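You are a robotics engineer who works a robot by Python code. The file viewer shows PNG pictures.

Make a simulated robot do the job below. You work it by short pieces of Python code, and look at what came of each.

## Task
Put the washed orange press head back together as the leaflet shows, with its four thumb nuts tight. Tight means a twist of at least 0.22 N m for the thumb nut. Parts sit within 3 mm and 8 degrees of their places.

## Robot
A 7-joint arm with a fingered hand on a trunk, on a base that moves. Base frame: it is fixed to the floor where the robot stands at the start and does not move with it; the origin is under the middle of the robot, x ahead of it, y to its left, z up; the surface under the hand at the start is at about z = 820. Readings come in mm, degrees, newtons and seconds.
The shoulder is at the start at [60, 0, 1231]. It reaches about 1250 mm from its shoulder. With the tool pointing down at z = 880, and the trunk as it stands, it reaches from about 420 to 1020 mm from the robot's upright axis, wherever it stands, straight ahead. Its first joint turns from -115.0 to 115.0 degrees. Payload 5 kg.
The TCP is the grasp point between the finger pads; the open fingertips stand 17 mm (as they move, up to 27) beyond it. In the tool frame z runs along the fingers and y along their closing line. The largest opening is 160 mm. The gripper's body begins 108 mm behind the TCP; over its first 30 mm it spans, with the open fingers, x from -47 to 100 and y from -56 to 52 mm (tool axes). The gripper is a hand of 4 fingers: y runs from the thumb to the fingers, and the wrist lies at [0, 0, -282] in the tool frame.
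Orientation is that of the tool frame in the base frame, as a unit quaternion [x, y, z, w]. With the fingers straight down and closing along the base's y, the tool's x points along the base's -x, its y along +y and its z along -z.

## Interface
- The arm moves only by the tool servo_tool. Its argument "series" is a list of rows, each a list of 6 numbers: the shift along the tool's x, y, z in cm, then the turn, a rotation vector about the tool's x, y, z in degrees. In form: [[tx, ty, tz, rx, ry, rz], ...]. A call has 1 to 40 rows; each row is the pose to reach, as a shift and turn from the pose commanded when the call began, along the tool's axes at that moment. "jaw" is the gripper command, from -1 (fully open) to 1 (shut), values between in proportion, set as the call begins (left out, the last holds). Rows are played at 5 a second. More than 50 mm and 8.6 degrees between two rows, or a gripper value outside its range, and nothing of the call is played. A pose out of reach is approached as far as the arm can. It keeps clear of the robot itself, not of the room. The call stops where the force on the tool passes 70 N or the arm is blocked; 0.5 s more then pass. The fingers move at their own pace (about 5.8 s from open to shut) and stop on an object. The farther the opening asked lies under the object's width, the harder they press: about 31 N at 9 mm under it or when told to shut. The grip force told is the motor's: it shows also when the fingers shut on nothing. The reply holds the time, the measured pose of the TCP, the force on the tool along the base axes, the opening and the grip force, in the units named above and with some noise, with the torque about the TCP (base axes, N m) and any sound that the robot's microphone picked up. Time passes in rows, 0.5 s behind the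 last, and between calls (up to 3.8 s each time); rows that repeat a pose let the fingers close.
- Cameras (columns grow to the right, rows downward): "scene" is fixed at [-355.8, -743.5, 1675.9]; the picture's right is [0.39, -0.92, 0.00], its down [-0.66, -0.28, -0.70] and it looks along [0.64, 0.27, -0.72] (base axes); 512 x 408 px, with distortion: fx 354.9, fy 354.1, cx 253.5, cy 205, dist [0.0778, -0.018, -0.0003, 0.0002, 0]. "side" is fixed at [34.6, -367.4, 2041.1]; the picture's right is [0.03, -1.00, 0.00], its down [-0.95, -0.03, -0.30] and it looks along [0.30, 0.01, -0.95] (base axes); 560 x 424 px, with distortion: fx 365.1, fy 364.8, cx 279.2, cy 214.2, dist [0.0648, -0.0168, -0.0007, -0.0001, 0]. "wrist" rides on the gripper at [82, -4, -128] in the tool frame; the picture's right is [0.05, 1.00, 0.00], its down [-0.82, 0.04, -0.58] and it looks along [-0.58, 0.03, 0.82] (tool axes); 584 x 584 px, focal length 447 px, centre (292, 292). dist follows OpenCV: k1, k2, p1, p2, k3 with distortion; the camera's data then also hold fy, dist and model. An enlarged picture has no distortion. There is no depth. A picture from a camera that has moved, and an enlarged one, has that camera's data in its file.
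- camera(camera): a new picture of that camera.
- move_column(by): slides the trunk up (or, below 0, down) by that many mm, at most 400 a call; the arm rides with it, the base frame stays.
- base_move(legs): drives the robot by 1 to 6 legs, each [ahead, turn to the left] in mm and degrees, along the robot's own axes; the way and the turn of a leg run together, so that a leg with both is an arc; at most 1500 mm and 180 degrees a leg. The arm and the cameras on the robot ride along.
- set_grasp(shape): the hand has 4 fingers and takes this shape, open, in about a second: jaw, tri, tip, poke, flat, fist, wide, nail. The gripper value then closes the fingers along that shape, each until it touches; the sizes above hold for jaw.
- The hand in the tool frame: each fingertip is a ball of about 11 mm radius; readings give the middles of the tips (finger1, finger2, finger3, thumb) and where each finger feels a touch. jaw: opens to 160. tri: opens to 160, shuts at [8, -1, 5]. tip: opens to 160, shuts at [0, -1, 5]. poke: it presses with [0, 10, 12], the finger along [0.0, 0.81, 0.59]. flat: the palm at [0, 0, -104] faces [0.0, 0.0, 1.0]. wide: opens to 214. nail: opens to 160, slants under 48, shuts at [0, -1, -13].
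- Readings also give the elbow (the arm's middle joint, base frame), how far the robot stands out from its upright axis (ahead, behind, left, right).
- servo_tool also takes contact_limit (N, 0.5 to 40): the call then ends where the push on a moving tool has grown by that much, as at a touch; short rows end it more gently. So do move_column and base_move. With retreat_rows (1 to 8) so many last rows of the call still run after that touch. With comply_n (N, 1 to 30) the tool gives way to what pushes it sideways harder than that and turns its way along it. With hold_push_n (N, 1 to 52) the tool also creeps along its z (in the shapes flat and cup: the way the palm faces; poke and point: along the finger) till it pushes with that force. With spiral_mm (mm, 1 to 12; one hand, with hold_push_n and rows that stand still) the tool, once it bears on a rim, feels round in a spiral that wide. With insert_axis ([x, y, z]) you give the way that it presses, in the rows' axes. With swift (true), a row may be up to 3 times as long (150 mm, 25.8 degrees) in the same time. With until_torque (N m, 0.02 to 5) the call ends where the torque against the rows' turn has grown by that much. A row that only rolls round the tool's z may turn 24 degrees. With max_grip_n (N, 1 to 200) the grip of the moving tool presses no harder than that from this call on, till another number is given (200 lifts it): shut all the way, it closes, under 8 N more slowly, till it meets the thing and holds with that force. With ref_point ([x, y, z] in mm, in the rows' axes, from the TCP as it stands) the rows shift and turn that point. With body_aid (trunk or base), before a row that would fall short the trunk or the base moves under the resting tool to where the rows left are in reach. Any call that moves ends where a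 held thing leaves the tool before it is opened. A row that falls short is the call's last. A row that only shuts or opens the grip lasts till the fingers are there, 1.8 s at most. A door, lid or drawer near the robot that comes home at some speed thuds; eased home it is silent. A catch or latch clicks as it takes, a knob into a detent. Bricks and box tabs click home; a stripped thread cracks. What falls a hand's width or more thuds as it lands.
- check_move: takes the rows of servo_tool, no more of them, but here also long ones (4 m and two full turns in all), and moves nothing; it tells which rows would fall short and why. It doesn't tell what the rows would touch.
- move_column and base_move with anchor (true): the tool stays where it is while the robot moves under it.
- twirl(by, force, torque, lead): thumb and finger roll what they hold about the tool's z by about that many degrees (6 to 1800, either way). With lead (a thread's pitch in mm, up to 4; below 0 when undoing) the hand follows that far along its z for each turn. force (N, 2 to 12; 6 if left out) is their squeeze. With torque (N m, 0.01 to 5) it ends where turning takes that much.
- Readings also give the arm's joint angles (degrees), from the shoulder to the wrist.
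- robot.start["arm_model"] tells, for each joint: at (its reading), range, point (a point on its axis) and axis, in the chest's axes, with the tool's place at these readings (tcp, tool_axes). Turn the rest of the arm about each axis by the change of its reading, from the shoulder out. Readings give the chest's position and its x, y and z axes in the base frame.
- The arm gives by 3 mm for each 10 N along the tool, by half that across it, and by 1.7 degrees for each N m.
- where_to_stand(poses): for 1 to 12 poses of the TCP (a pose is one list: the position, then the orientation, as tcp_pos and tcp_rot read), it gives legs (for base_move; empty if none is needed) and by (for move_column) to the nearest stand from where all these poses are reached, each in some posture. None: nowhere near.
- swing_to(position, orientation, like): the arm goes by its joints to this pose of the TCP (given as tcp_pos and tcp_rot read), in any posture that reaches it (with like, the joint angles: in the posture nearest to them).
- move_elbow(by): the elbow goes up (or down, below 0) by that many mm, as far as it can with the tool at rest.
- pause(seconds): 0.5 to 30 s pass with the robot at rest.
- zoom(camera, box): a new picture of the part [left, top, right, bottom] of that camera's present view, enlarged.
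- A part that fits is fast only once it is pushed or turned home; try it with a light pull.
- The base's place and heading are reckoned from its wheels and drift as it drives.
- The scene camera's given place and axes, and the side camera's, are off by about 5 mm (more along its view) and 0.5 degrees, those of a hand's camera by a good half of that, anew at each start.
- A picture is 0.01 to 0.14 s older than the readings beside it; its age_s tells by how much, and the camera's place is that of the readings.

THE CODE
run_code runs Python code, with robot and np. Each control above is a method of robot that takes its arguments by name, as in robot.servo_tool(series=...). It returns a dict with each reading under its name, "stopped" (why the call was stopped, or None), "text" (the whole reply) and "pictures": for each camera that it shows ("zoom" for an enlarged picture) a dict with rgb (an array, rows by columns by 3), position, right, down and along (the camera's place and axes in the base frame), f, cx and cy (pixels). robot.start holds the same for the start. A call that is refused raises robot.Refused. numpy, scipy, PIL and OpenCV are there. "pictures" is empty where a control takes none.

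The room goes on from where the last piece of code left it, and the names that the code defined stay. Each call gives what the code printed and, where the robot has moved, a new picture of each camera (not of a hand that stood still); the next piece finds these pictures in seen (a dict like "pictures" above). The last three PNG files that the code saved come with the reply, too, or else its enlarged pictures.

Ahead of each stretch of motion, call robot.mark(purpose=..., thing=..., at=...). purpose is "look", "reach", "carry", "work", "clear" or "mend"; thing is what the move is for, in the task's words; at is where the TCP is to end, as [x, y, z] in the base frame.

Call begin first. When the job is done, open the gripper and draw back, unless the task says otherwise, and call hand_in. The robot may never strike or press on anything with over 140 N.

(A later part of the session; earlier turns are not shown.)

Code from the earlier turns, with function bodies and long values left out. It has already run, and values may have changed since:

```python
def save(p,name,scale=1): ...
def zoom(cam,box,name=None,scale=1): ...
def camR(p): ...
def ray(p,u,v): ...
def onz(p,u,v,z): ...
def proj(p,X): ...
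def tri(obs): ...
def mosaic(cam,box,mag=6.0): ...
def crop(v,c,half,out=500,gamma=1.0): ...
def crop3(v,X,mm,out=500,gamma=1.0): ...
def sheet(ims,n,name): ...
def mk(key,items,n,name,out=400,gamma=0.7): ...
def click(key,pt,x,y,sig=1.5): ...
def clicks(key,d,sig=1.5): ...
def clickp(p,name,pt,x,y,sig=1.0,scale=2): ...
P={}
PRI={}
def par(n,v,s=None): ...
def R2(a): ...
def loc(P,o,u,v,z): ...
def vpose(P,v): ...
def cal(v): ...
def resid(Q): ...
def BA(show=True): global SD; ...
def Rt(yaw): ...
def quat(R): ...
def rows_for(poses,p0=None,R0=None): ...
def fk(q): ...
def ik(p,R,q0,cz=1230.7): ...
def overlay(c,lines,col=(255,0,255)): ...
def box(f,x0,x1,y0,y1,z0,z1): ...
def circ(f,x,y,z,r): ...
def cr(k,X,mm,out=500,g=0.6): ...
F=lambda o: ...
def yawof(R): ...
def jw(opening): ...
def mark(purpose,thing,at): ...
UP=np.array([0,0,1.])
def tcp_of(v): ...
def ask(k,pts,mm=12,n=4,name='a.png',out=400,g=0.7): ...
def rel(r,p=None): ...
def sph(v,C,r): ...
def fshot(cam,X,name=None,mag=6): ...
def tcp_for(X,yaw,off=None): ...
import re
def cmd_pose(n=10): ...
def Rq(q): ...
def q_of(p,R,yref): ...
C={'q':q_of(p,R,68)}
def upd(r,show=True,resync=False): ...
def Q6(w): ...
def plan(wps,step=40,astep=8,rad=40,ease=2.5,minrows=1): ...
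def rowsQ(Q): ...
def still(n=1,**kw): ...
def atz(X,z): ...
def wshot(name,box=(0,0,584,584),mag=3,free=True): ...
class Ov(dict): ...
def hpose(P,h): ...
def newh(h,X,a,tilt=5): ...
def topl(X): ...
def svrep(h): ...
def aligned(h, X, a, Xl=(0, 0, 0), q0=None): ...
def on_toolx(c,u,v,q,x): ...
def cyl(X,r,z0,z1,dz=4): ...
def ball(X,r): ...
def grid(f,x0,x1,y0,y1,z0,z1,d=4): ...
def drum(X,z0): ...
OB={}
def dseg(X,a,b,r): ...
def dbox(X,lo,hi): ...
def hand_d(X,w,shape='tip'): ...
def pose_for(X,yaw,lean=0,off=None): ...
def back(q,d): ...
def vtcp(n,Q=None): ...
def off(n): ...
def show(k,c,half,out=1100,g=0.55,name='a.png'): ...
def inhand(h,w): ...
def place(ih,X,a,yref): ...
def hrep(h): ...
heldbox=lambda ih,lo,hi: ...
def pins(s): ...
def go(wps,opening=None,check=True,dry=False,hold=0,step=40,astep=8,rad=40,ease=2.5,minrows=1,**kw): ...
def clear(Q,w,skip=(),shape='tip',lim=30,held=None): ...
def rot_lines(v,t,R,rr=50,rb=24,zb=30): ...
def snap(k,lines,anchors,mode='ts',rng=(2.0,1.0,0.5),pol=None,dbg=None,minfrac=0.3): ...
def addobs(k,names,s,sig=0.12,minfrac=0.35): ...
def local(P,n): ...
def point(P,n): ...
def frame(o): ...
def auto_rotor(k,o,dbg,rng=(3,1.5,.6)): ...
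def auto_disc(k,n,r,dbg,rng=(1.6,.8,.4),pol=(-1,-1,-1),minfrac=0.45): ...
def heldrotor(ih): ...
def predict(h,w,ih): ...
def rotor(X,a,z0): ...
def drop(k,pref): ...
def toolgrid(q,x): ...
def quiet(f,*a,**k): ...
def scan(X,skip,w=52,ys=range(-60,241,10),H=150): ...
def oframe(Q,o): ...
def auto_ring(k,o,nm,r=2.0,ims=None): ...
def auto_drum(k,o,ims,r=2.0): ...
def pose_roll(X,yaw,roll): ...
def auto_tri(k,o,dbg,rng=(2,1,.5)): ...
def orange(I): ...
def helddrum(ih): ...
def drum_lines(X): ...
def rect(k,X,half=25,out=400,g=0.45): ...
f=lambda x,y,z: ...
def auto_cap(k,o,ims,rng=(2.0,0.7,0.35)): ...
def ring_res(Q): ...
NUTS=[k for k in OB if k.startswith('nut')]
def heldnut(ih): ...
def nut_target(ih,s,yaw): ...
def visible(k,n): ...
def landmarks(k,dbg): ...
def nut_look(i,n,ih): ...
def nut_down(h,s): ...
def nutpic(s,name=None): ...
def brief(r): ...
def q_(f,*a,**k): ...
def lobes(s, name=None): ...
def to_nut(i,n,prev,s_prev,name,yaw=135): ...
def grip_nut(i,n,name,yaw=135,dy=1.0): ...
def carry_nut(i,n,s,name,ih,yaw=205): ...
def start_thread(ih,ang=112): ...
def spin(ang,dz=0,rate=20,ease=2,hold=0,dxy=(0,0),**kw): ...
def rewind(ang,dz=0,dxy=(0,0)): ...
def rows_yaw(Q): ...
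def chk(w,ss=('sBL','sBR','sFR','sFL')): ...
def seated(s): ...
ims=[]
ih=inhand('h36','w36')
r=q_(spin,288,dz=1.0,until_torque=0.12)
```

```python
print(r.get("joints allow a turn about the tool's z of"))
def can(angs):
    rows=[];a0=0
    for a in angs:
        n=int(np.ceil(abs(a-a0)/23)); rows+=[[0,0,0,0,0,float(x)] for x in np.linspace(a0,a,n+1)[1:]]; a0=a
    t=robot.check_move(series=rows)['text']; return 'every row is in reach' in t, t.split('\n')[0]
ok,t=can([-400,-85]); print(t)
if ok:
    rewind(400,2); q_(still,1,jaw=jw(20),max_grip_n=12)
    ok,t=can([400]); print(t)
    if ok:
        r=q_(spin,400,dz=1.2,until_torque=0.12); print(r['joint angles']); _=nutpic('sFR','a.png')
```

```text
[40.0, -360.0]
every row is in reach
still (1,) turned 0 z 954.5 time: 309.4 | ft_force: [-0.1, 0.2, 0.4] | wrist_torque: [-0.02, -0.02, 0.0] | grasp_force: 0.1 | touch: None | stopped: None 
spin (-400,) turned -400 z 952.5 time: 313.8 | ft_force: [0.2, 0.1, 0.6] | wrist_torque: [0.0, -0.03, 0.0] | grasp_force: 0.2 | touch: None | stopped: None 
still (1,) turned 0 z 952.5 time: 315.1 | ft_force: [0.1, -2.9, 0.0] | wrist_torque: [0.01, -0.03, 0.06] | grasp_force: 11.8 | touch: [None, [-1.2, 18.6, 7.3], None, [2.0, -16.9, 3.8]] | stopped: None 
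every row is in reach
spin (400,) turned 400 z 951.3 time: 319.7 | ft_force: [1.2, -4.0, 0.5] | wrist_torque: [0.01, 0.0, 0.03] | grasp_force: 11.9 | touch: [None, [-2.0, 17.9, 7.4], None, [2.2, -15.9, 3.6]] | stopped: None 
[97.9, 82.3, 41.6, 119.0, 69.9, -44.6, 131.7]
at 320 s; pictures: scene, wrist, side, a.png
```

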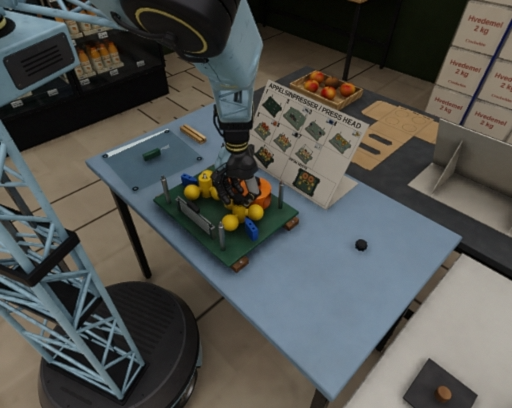

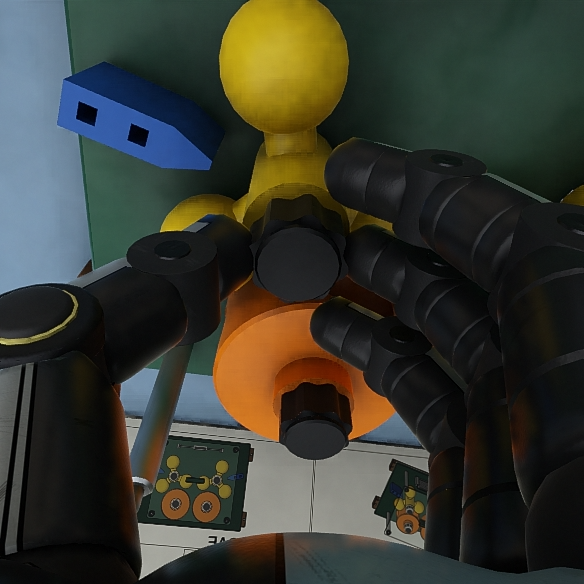

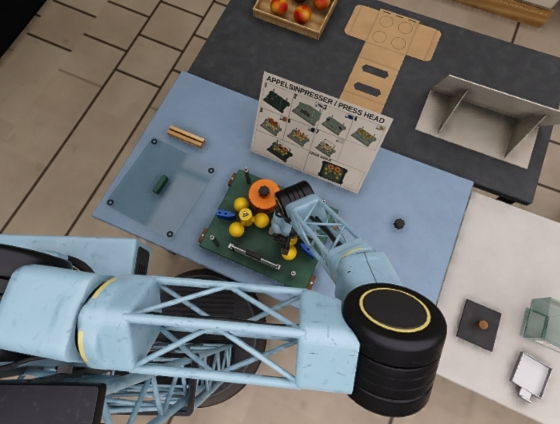

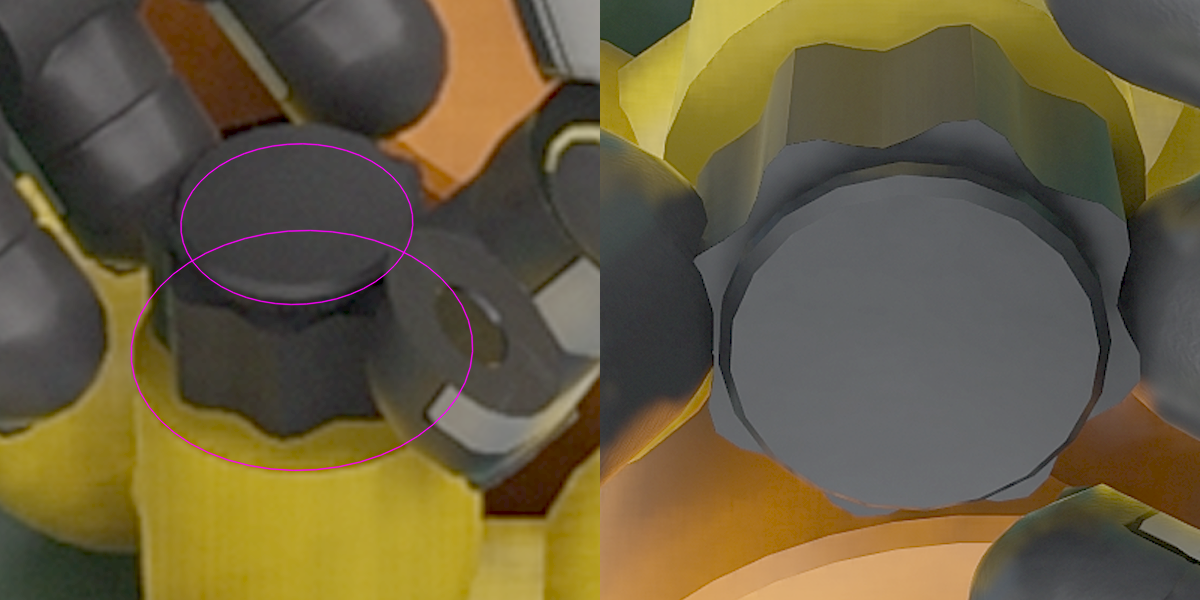

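```python
rewind(400); q_(still,1,jaw=jw(20),max_grip_n=12)
r=q_(spin,400,dz=1.2,until_torque=0.12); ims=nutpic('sFR')
if not r['stopped']:
    rewind(400,dxy=(0,-0.4)); q_(still,1,jaw=jw(16),max_grip_n=20)
    r=q_(spin,190,dz=0.5,rate=16,until_torque=0.12); ims+=nutpic('sFR')
sheet(ims,2,'a.png')
```

```text
still (1,) turned 0 z 951.3 time: 321.2 | ft_force: [-0.2, -0.8, 0.3] | wrist_torque: [-0.02, 0.0, 0.03] | grasp_force: 0.1 | touch: None | stopped: None 
spin (-400,) turned -400 z 951.3 time: 325.5 | ft_force: [-0.2, -0.2, -0.2] | wrist_torque: [0.01, 0.02, 0.01] | grasp_force: 0.0 | touch: None | stopped: None 
still (1,) turned 0 z 951.3 time: 326.8 | ft_force: [2.4, -3.6, -0.2] | wrist_torque: [0.06, -0.01, 0.07] | grasp_force: 12.0 | touch: [None, [-0.3, 18.4, 6.2], None, [3.2, -17.1, 3.0]] | stopped: None 
spin (400,) turned 400 z 950.1 time: 331.4 | ft_force: [0.6, -3.1, 0.2] | wrist_torque: [0.07, -0.02, 0.03] | grasp_force: 11.9 | touch: [None, [-2.0, 17.8, 5.9], None, [1.1, -15.7, 4.2]] | stopped: None 
still (1,) turned 0 z 950.1 time: 332.7 | ft_force: [0.4, -0.3, 0.3] | wrist_torque: [0.0, 0.04, -0.02] | grasp_force: 0.2 | touch: None | stopped: None 
spin (-400,) turned -400 z 950.1 time: 337.0 | ft_force: [-0.1, -0.2, 0.2] | wrist_torque: [0.02, 0.03, -0.04] | grasp_force: 0.0 | touch: None | stopped: None 
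still (1,) turned 0 z 950.1 time: 338.3 | ft_force: [2.9, -4.1, -0.1] | wrist_torque: [0.1, 0.03, 0.06] | grasp_force: 20.4 | touch: [None, [-1.8, 20.2, 7.4], None, [2.1, -15.7, 3.1]] | stopped: None 
spin (190,) turned 190 z 949.6 time: 341.3 | ft_force: [-3.1, 4.1, -0.4] | wrist_torque: [-0.13, 0.01, 0.0] | grasp_force: 20.3 | touch: [None, [-1.8, 18.9, 7.8], None, [1.6, -15.6, 4.3]] | stopped: None
at 341 s; pictures: scene, wrist, side, a.png
```

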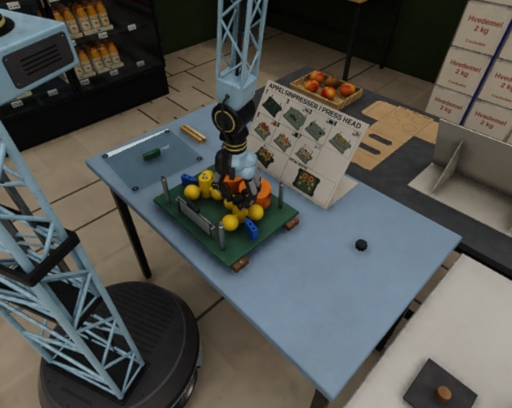

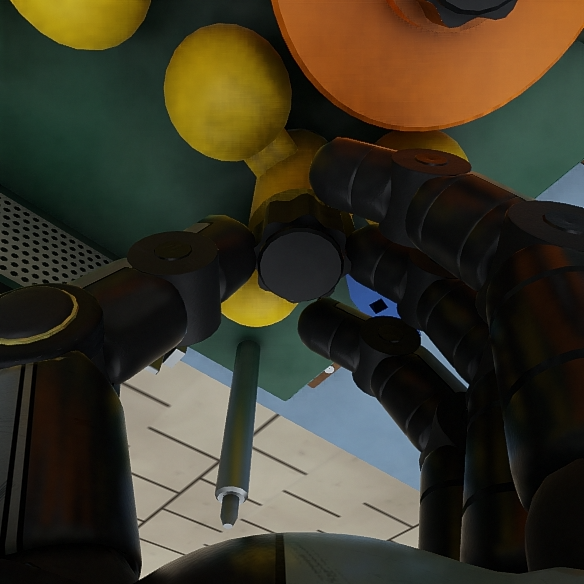

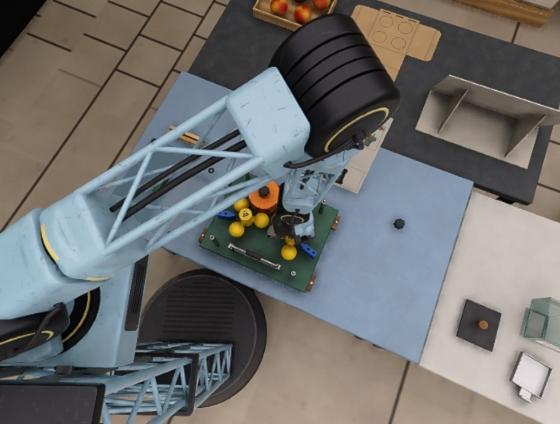

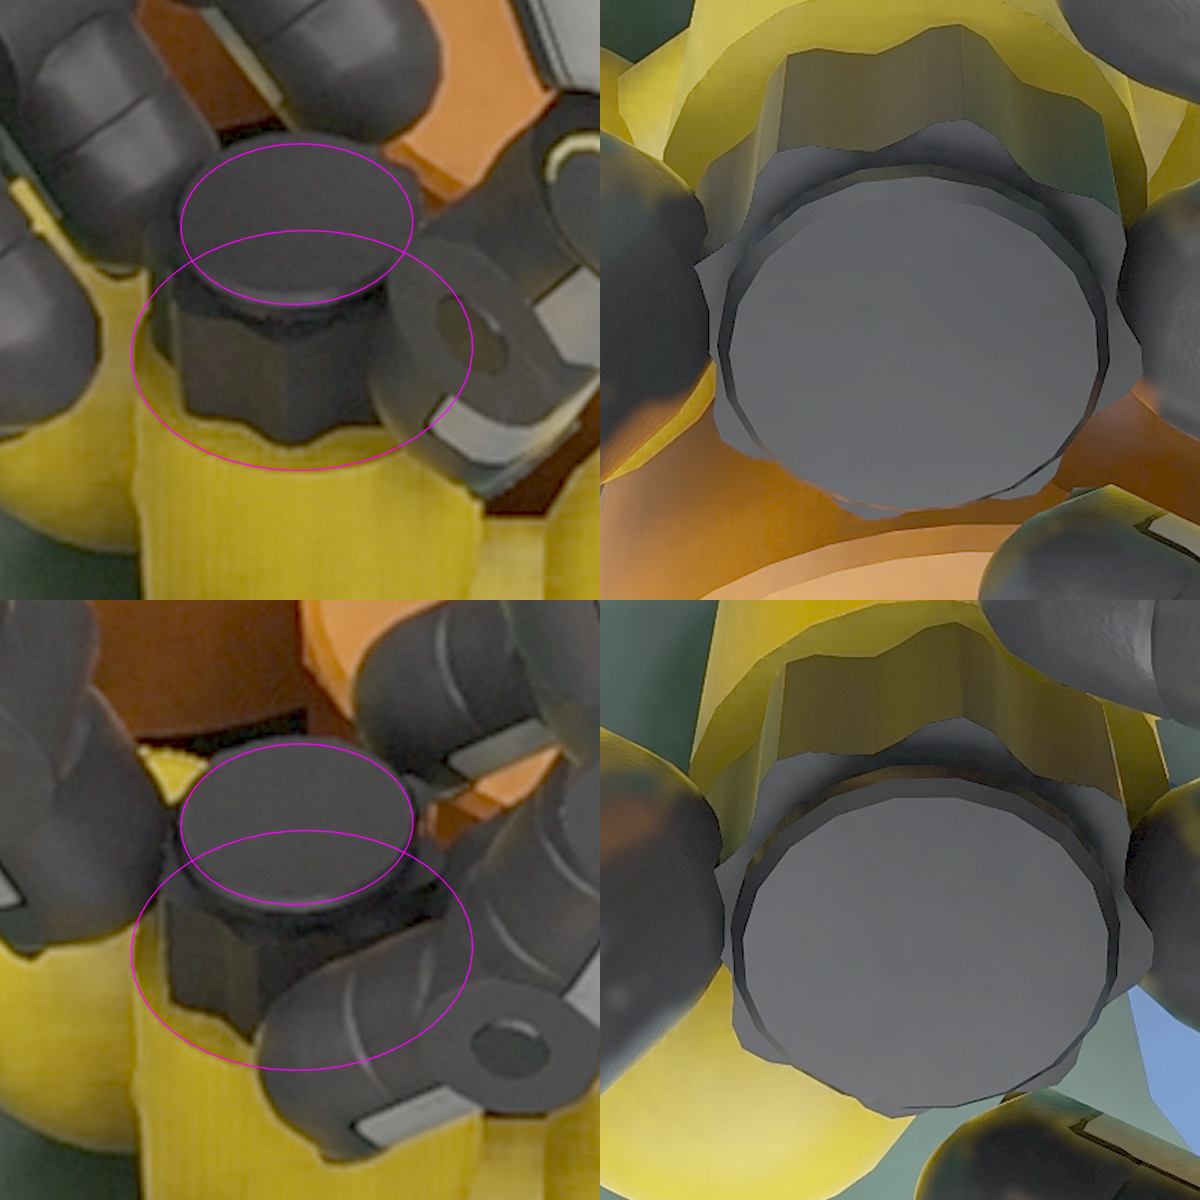

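```python
r=q_(spin,180,dz=0.4,rate=4.6,ease=0,until_torque=0.2); print(r['text']); print(C['q'])
```

```text
spin (180,) turned 87 z 948.9 time: 346.1 | ft_force: [1.9, 0.7, 1.1] | wrist_torque: [-0.08, 0.03, 0.18] | grasp_force: 19.7 | touch: [None, [-0.7, 19.5, 6.7], None, [1.6, -15.3, 4.0]] | stopped: stopped in row 20: the torque grew by the amount asked; the commanded pose is now the measured one 
time: 346.1
tcp_pos: [320.8, -393.7, 949.2]
tcp_rot: [0.81, -0.587, -0.002, 0.002]
ft_force: [1.9, 0.7, 1.1]
wrist_torque: [-0.08, 0.03, 0.18]
gripper_width: 24.0
grasp_force: 19.7
shape: jaw
fingertips: [[30.3, 13.4, 3.8], [-0.4, 27.7, 6.7], [-29.4, 13.1, 3.9], [-0.7, -23.8, 3.3]]
touch: [-, [-0.7, 19.5, 6.7], -, [1.6, -15.3, 4.0]]
joint angles: [74.8, 69.8, 18.6, 118.7, 68.0, -19.2, 26.8]
elbow: [196.2, -462.9, 1673.1]
joints allow a turn about the tool's z of: [160.0, -360.0]
trunk travel left (down, up): [-893.0, 97.0]
robot x, y, heading: [-0.4, 3.5, 0.1]
stands out: [401.0, 310.0, 350.0, 547.0]
chest position: [0.3, 0.9, 1538.6]
chest axes: [[1.0, -0.0003, -0.0003], [0.0003, 1.0, 0.0001], [0.0003, -0.0001, 1.0]]
stopped in row 20: the torque grew by the amount asked; the commanded pose is now the measured one
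[ 320.13 -394.79  948.91  -72.16    0.16    0.03]
at 346 s; pictures: scene, wrist, side
```

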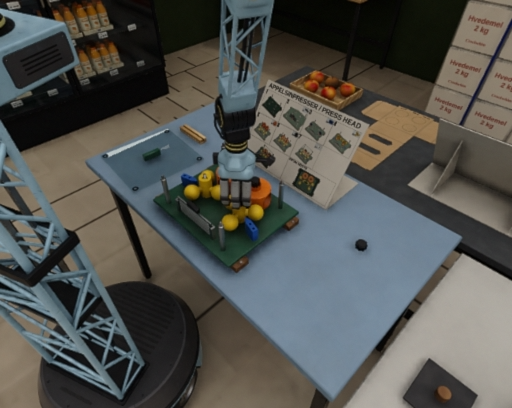

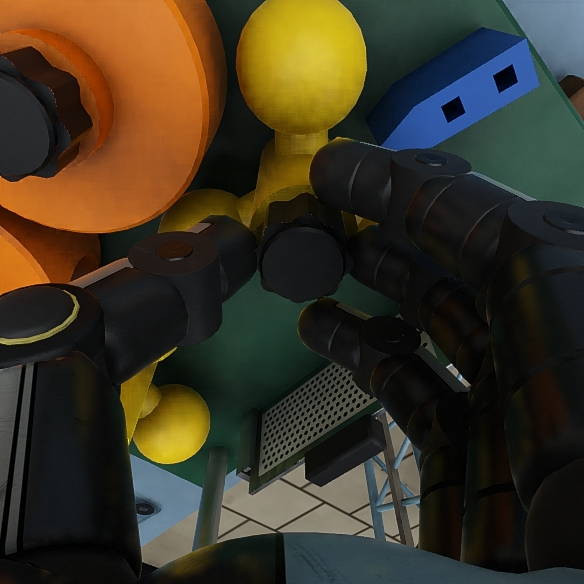

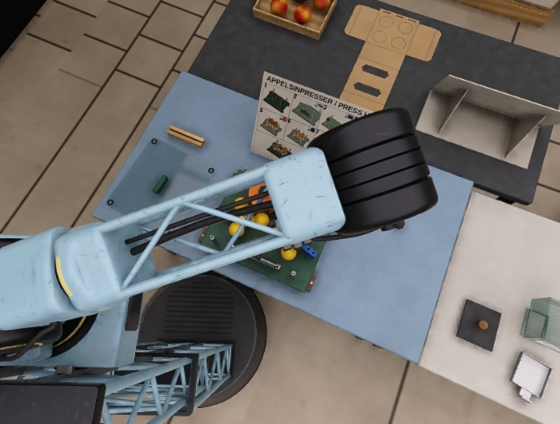

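```python
r=q_(spin,6,rate=1.5,ease=0); print([l for l in r['text'].split('\n') if 'sound' in l or 'heard' in l])
```

```text
spin (6,) turned 6 z 948.9 time: 347.2 | ft_force: [1.7, 4.2, 0.6] | wrist_torque: [-0.01, 0.05, 0.13] | grasp_force: 19.8 | touch: [None, [3.2, 20.1, 7.7], None, [0.6, -14.4, 2.4]] | stopped: None 
[]
at 347 s; pictures: scene, wrist, side
```

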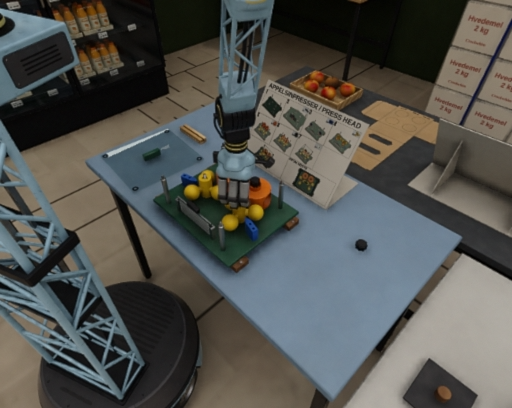

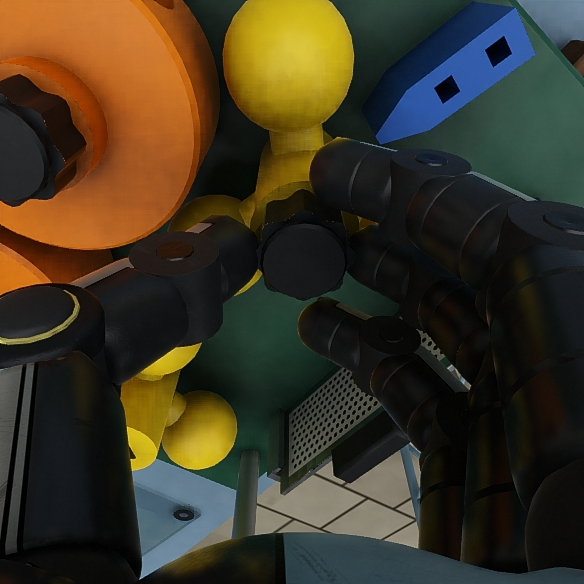

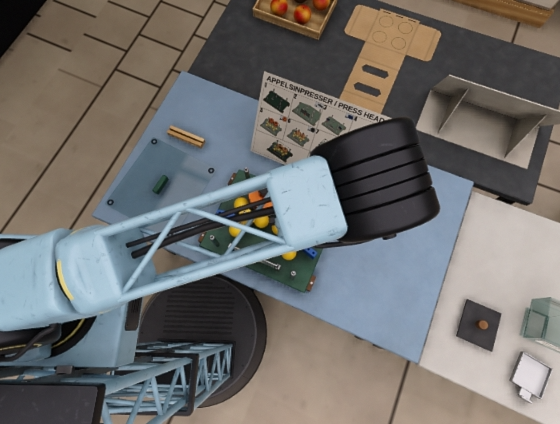

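```python
print(r['text']); _=nutpic('sFR','a.png')
```

```text
time: 347.2
tcp_pos: [319.9, -393.0, 948.3]
tcp_rot: [0.778, -0.628, -0.004, 0.001]
ft_force: [1.7, 4.2, 0.6]
wrist_torque: [-0.01, 0.05, 0.13]
gripper_width: 23.9
grasp_force: 19.8
shape: jaw
fingertips: [[30.3, 13.4, 3.8], [-0.4, 27.7, 6.7], [-29.4, 13.1, 3.9], [-0.7, -23.8, 3.3]]
touch: [-, [3.2, 20.1, 7.7], -, [0.6, -14.4, 2.4]]
joint angles: [76.1, 70.2, 19.9, 118.7, 69.0, -20.3, 31.0]
elbow: [193.0, -465.9, 1666.9]
joints allow a turn about the tool's z of: [160.0, -360.0]
trunk travel left (down, up): [-893.0, 97.0]
robot x, y, heading: [-0.4, 3.5, 0.1]
stands out: [402.0, 310.0, 350.0, 550.0]
chest position: [0.8, 1.0, 1539.4]
chest axes: [[1.0, 0.0002, -0.0005], [-0.0002, 1.0, -0.0002], [0.0005, 0.0002, 1.0]]
at 347 s; pictures: a.png
```

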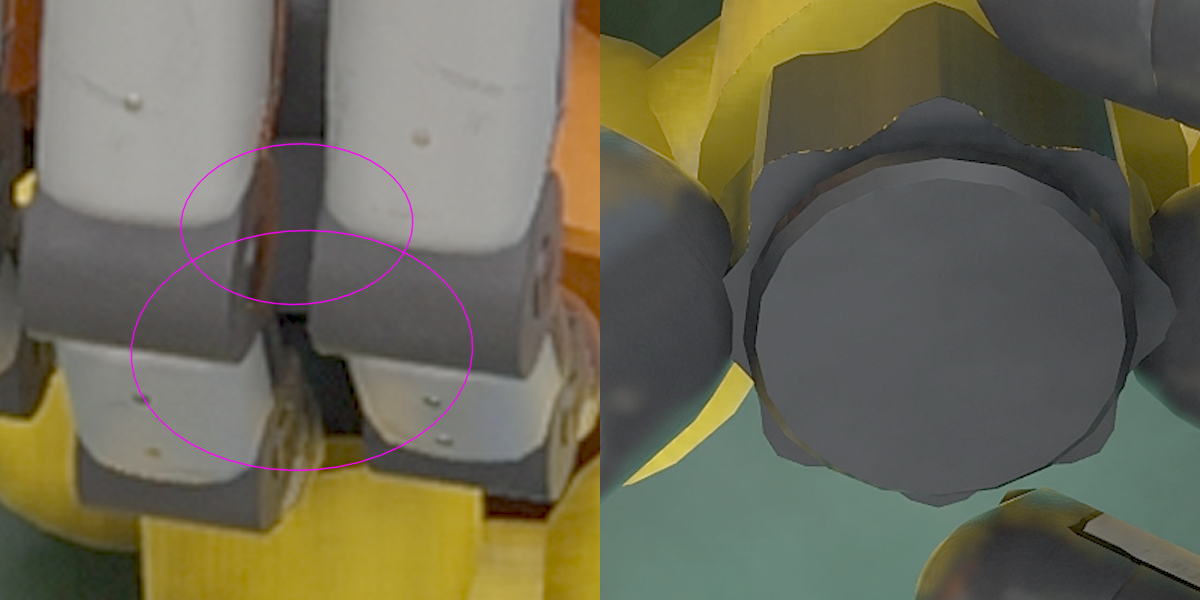

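```python
q0=C['q'].copy(); d=Rq(q0).T@np.array([0.0,-1.8,0])
n=22; rows=[[float(min(1,k/5)*d[0]/10),float(min(1,k/5)*d[1]/10),0,0,0,float(2*k)] for k in range(1,n+1)]
assert 'every row is in reach' in robot.check_move(series=rows)['text']
r=robot.servo_tool(series=rows,until_torque=0.22,max_grip_n=24); C['q']=q0+[0,-1.8,0,-2*n,0,0]
if r.get('stopped'):
    m=re.search(r'stopped in row (\d+)',r['text']); C['q'][3]=q0[3]-2*int(m.group(1))
upd(r); print(C['q']); _=nutpic('sFR','a.png')
```

```text
time: 351.9 | tcp_pos: [321.0, -397.4, 949.1] | ft_force: [2.5, 1.0, 0.3] | wrist_torque: [-0.07, 0.03, 0.28] | gripper_width: 21.4 | grasp_force: 22.2 | fingertips: [[30.1, 9.4, 3.4], [-0.8, 27.2, 6.8], [-29.7, 9.7, 3.4], [-0.7, -23.0, 2.9]] | touch: [-, [-0.3, 19.2, 6.8], -, [1.1, -12.5, 3.7]] | joint angles: [82.8, 72.8, 26.6, 118.7, 70.6, -27.0, 54.7] | chest position: [0.2, -0.8, 1536.5] | stopped in row 16: the torque grew by the amount asked; the commanded pose is now the measured one 
   cmd [ 320.17 -396.49  949.05 -108.11   -0.03   -0.15] read-cmd [ 0.83 -0.91  0.05  0.55  0.03  0.15] cam-cmd [2.02 0.47 0.57 0.53 0.03 0.09]
[ 320.17 -396.49  949.05 -108.11   -0.03   -0.15]
at 352 s; pictures: scene, wrist, side, a.png
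```

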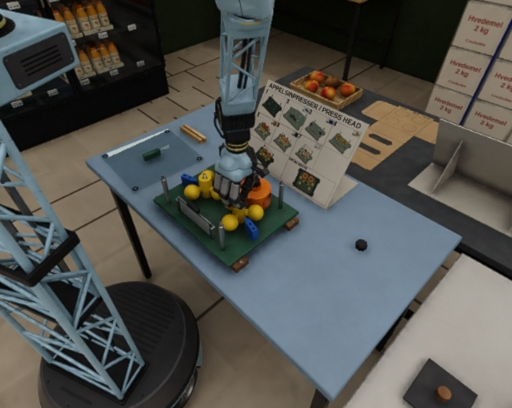

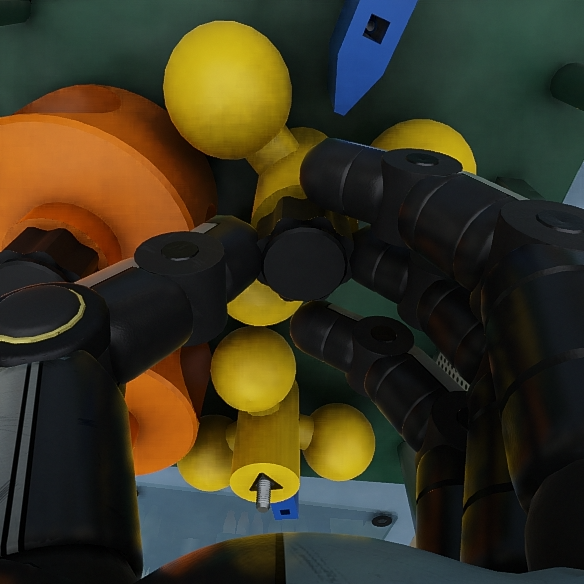

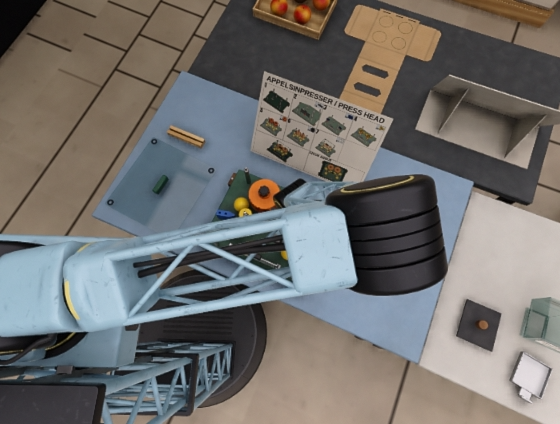

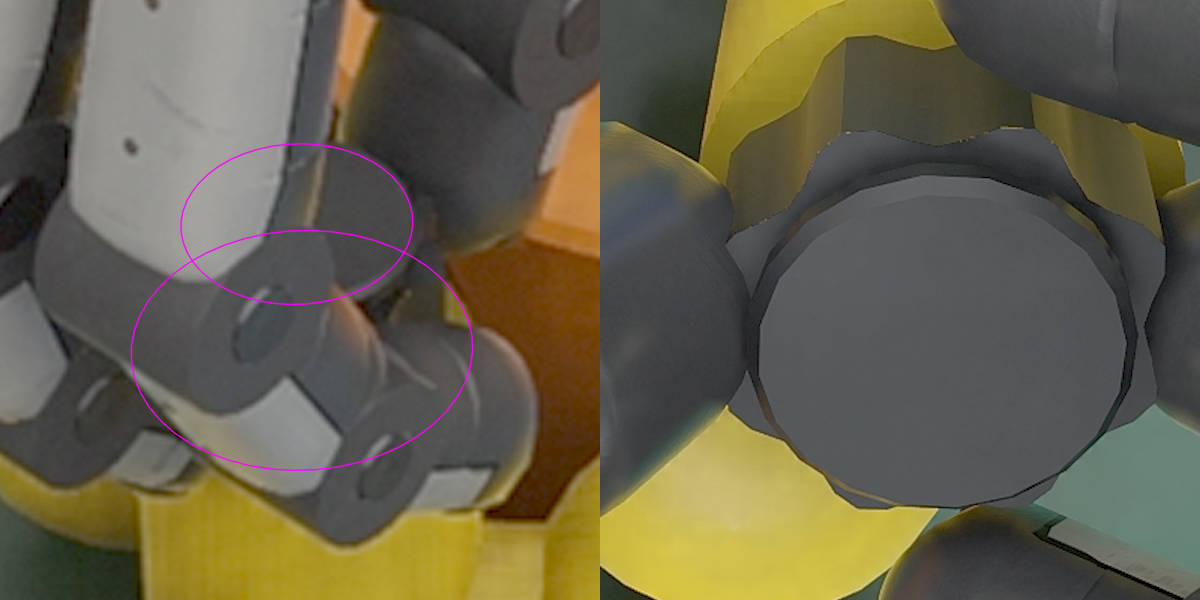

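```python
r=q_(spin,3.5,rate=1.2,ease=0); print(r['text'])
```

```text
spin (3.5,) turned 4 z 949.1 time: 352.9 | ft_force: [0.7, 0.3, 1.7] | wrist_torque: [-0.04, 0.02, 0.32] | grasp_force: 17.4 | touch: [None, [-1.3, 19.3, 6.7], None, [0.3, -13.5, 4.3]] | stopped: None 
time: 352.9
tcp_pos: [320.9, -397.0, 949.3]
tcp_rot: [-0.565, 0.825, -0.001, -0.001]
ft_force: [0.7, 0.3, 1.7]
wrist_torque: [-0.04, 0.02, 0.32]
gripper_width: 21.4
grasp_force: 17.4
shape: jaw
fingertips: [[29.9, 11.7, 3.6], [-0.8, 27.2, 6.8], [-30.4, 12.3, 3.4], [-0.2, -23.1, 3.5]]
touch: [-, [-1.3, 19.3, 6.7], -, [0.3, -13.5, 4.3]]
joint angles: [83.4, 73.1, 27.3, 118.7, 70.5, -28.0, 58.1]
elbow: [135.1, -483.3, 1645.9]
joints allow a turn about the tool's z of: [120.0, -360.0]
trunk travel left (down, up): [-892.0, 98.0]
robot x, y, heading: [-0.4, 3.5, 0.1]
stands out: [400.0, 310.0, 350.0, 566.0]
chest position: [-0.1, -0.9, 1536.5]
chest axes: [[1.0, 0.0, -0.0001], [0.0, 1.0, 0.0002], [0.0001, -0.0002, 1.0]]
at 353 s; pictures: scene, wrist, side
```

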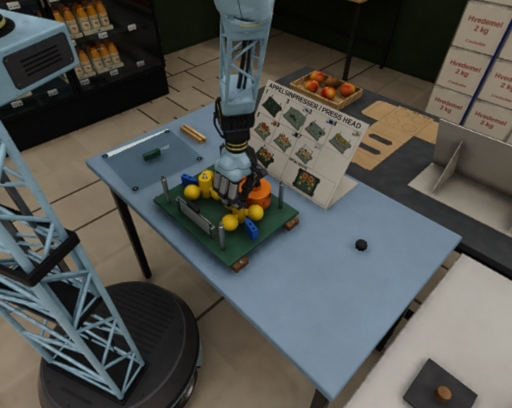

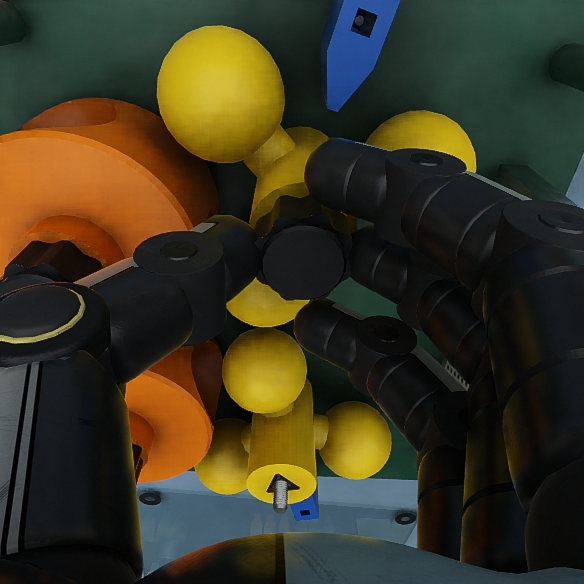

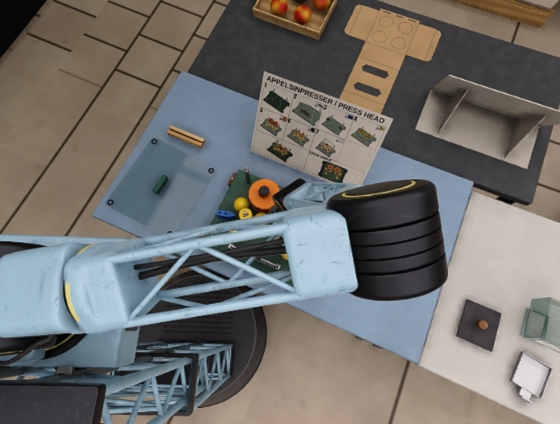

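```python
NUTS.remove('nutsFR'); OB.pop('n4'); seated('sFR')
to_nut(38,'n3','third thumb nut','sFR','fourth thumb nut',yaw=57)
```

```text
28 every row is in reach
clearance: [(('y1', 'finger'), (16.8, 0.0)), (('n3', 'thumb'), (17.9, 27.0)), (('n3', 'finger'), (18.1, 27.0)), (('y1', 'thumb'), (19.6, 0.0)), (('nutsBR', 'thumb'), (21.8, 0.0)), (('y1', 'side'), (23.6, 0.0)), (('n3', 'side'), (25.5, 27.0)), (('oR', 'thumb'), (28.1, 0.0))]
still (1,) turned 0 z 949.1 time: 354.5 | ft_force: [-0.1, 0.5, -0.1] | wrist_torque: [-0.01, -0.01, 0.05] | grasp_force: 0.1 | touch: None | stopped: None 
rows 28
time: 361.6 | tcp_pos: [392.0, -766.4, 866.1] | ft_force: [-0.5, -0.4, 0.0] | wrist_torque: [0.0, 0.01, -0.06] | gripper_width: 47.6 | grasp_force: 0.0 | fingertips: [[29.6, 34.1, 5.7], [-0.1, 34.4, 6.0], [-29.5, 33.9, 6.3], [-0.3, -36.6, 4.4]] | joint angles: [66.5, 93.7, 0.0, 44.3, -0.3, 42.2, -33.3] | chest position: [-0.2, -1.1, 1536.7] 
   cmd [ 393.87 -767.39  868.21   57.     -0.1    -0.1 ] read-cmd [-1.87  0.99 -2.11 -0.03  0.35  0.36] cam-cmd [-1.53  0.62 -2.15  0.1   0.26  0.45]
w38 cam-cmd [-1.53  0.62 -2.15  0.1   0.26  0.45]
  w38 n3 cap inliers 53 shift [ 0.06 -0.62]
rms 0.5223076337794834
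[-1.76  0.33 -1.68  0.09  0.22  0.45]
at 362 s; pictures: scene, wrist, side, a.png
```

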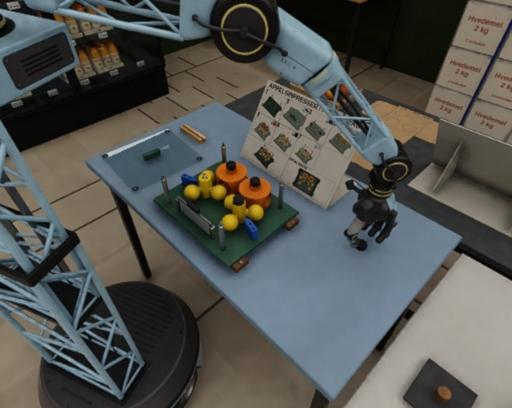

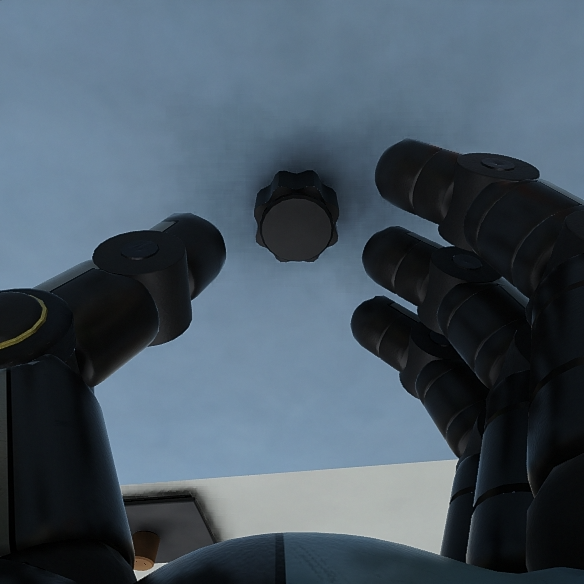

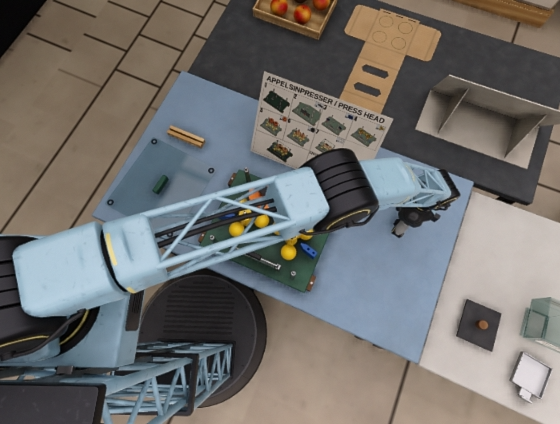

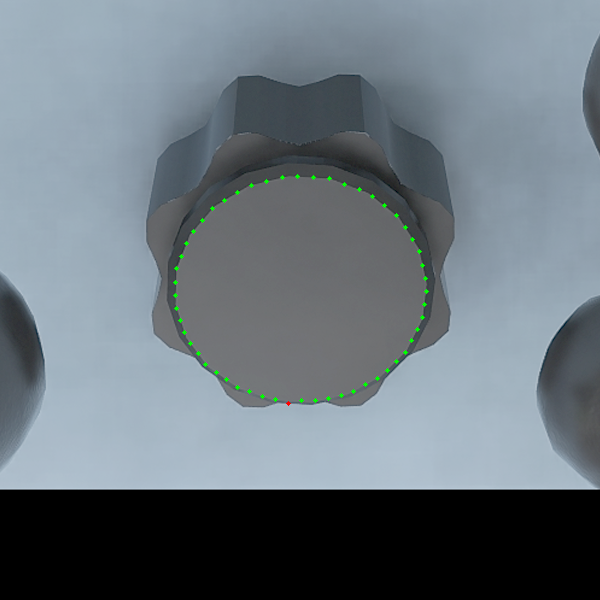

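```python
ih=grip_nut(39,'n3','fourth thumb nut',yaw=57)
```

```text
rows 8
time: 363.9 | tcp_pos: [394.9, -767.6, 839.1] | ft_force: [-0.4, 0.5, 2.3] | wrist_torque: [0.05, 0.06, 0.0] | gripper_width: 43.8 | grasp_force: 0.0 | fingertips: [[30.4, 32.6, 6.2], [0.1, 31.5, 6.7], [-30.1, 32.1, 6.8], [0.1, -34.2, 3.6]] | touch: [-, -, -, [-1.9, -37.7, 18.3]] | joint angles: [66.7, 97.7, 0.3, 39.2, -0.1, 42.8, -33.6] | chest position: [-0.2, -0.8, 1536.6] | stopped in row 8: the force on the tool changed by as much as was asked; the commanded pose now lies on the row's line, as far along as the tool got 
   cmd [ 394.06 -767.65  839.35   56.99   -0.16   -0.29] read-cmd [ 0.84  0.05 -0.25 -0.01  0.03 -0.17] cam-cmd [ 1.39 -0.15 -0.75  0.07 -0.02 -0.01]
   on line [ 393.59 -767.9   839.33   56.91   -0.22   -0.45]
time: 365.2 | tcp_pos: [394.8, -768.0, 839.2] | ft_force: [0.1, 0.0, 1.5] | mean force: [-0.31, 0.43, 1.08] | wrist_torque: [-0.01, -0.02, -0.02] | gripper_width: 28.0 | grasp_force: 8.8 | fingertips: [[30.0, 19.5, 5.4], [0.2, 27.2, 6.9], [-29.9, 20.5, 4.7], [0.0, -25.1, 3.2]] | touch: [-, [-0.9, 18.8, 6.8], -, [2.0, -13.8, 3.5]] | joint angles: [66.7, 97.6, 0.4, 39.4, -0.1, 42.6, -33.7] | chest position: [-0.1, -1.0, 1536.7] 
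   cmd [ 393.59 -767.9   839.33   56.91   -0.22   -0.45] read-cmd [ 1.21 -0.1  -0.13  0.07 -0.02 -0.07] cam-cmd [ 1.81 -0.33 -0.53  0.16 -0.02  0.04]
w39 cam-cmd [ 1.81 -0.33 -0.53  0.16 -0.02  0.04]
  w39 h39:n3 cap inliers 22 shift [4.78 0.05]
rms 0.522342548890907
  w39 h39:n3 cap inliers 47 shift [-0.82 -0.1 ]
rms 0.5223206424760171
h39 at [ 396.74 -770.    818.36] plate [397.3  205.39   0.69] a -5.50±1.00 tilt [1.03 1.79] ± [0.32 0.31]
[-0.77  1.91 20.46] top in tool [-0.72  2.8   0.48]
at 365 s; pictures: scene, wrist, side, a.png
```

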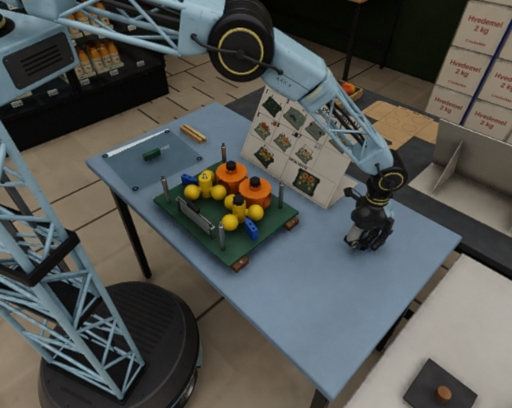

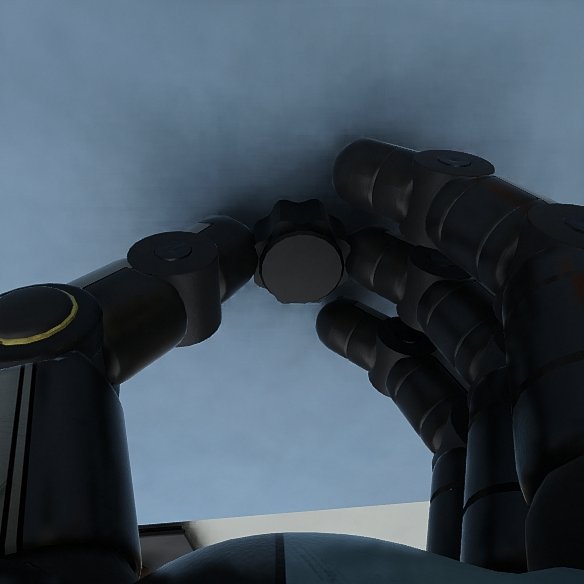

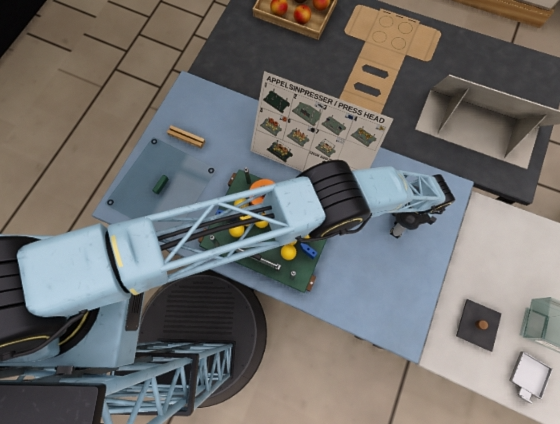

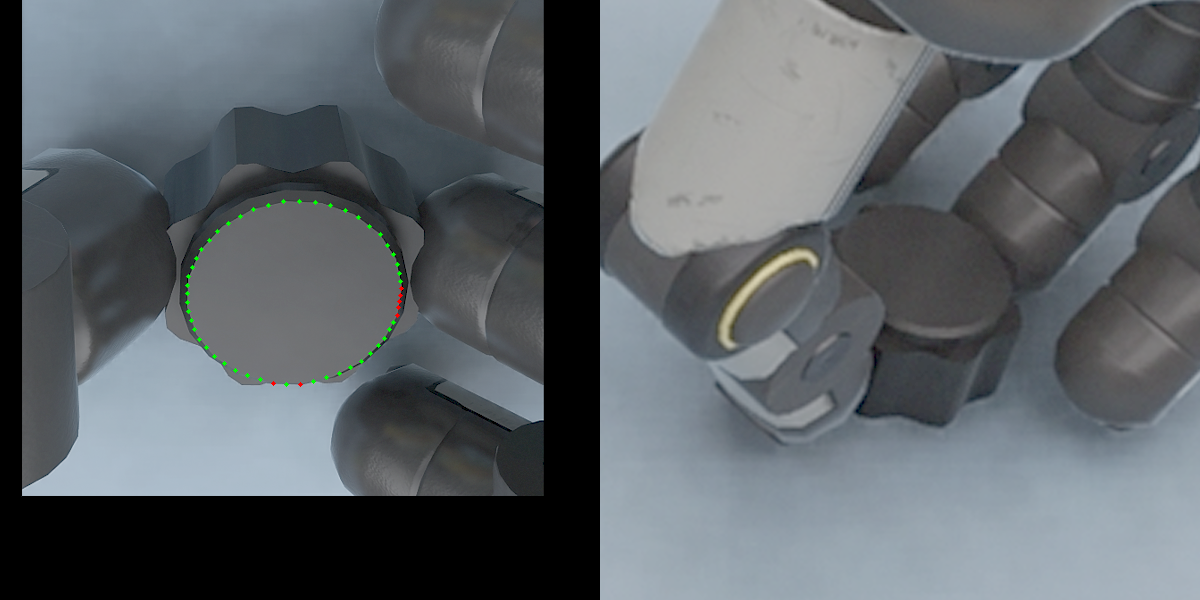

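```python
auto_cap('w39','h39:n3',[]); BA(False); hrep('h39'); ih=inhand('h39','w39'); print(ih[0])
qf=carry_nut(40,'n3','sFL','fourth thumb nut',ih,yaw=205)
```

```text
w39 h39:n3 cap inliers 53 shift [0. 0.]
rms 0.5223294172603414
h39 at [ 396.68 -770.07  818.34] plate [397.38 205.37   0.67] a -5.50±1.00 tilt [0.89 1.91] ± [0.3 0.3]
[-0.85  1.91 20.48]
26 every row is in reach
clearance: [(('sFL', 'held'), (8.4, 25.0)), (('sFL', 'finger'), (20.0, 25.0)), (('sFL', 'thumb'), (21.8, 25.0))]
rows 27
time: 371.1 | tcp_pos: [377.2, -249.4, 972.9] | ft_force: [0.6, 0.0, -1.0] | wrist_torque: [-0.01, -0.01, -0.04] | gripper_width: 26.5 | grasp_force: 8.7 | fingertips: [[30.3, 18.5, 5.1], [-0.2, 26.3, 7.1], [-29.9, 20.5, 4.7], [0.4, -24.1, 4.3]] | touch: [-, [-0.2, 17.8, 5.4], -, [0.9, -14.6, 3.7]] | joint angles: [26.8, 65.5, -11.3, 127.6, -47.9, -15.3, -100.1] | chest position: [-0.0, -0.4, 1536.8] 
   cmd [ 378.35 -249.99  973.38  205.02    2.08    1.27] read-cmd [-1.15  0.59 -0.48 -0.17 -0.15  0.1 ] cam-cmd [-0.39  0.49 -0.92 -0.08 -0.21 -0.01]
w40 cam-cmd [-0.39  0.49 -0.92 -0.08 -0.21 -0.01]
  w40 h40:n3 cap inliers 50 shift [-0.19 -0.16]
  w40 kBL frac 0.69 shift [-0.23  0.29] scale 0.913 SKIPPED
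  w40 kFL frac 0.78 shift [-0.12 -0.21] scale 0.925 SKIPPED
rms 0.5223532036486866
h40 at [ 377.53 -246.97  951.68] plate [-80.77  -7.63 134.01] a 142.38±1.00 tilt [-0.28  0.17] ± [0.32 0.3 ]
off [-0.39  0.49 -0.92 -0.08 -0.21 -0.01] in hand [-0.8   1.67 20.86]
stud [-80.    -7.   126.63]
at 371 s; pictures: scene, wrist, side, a.png, b.png
```

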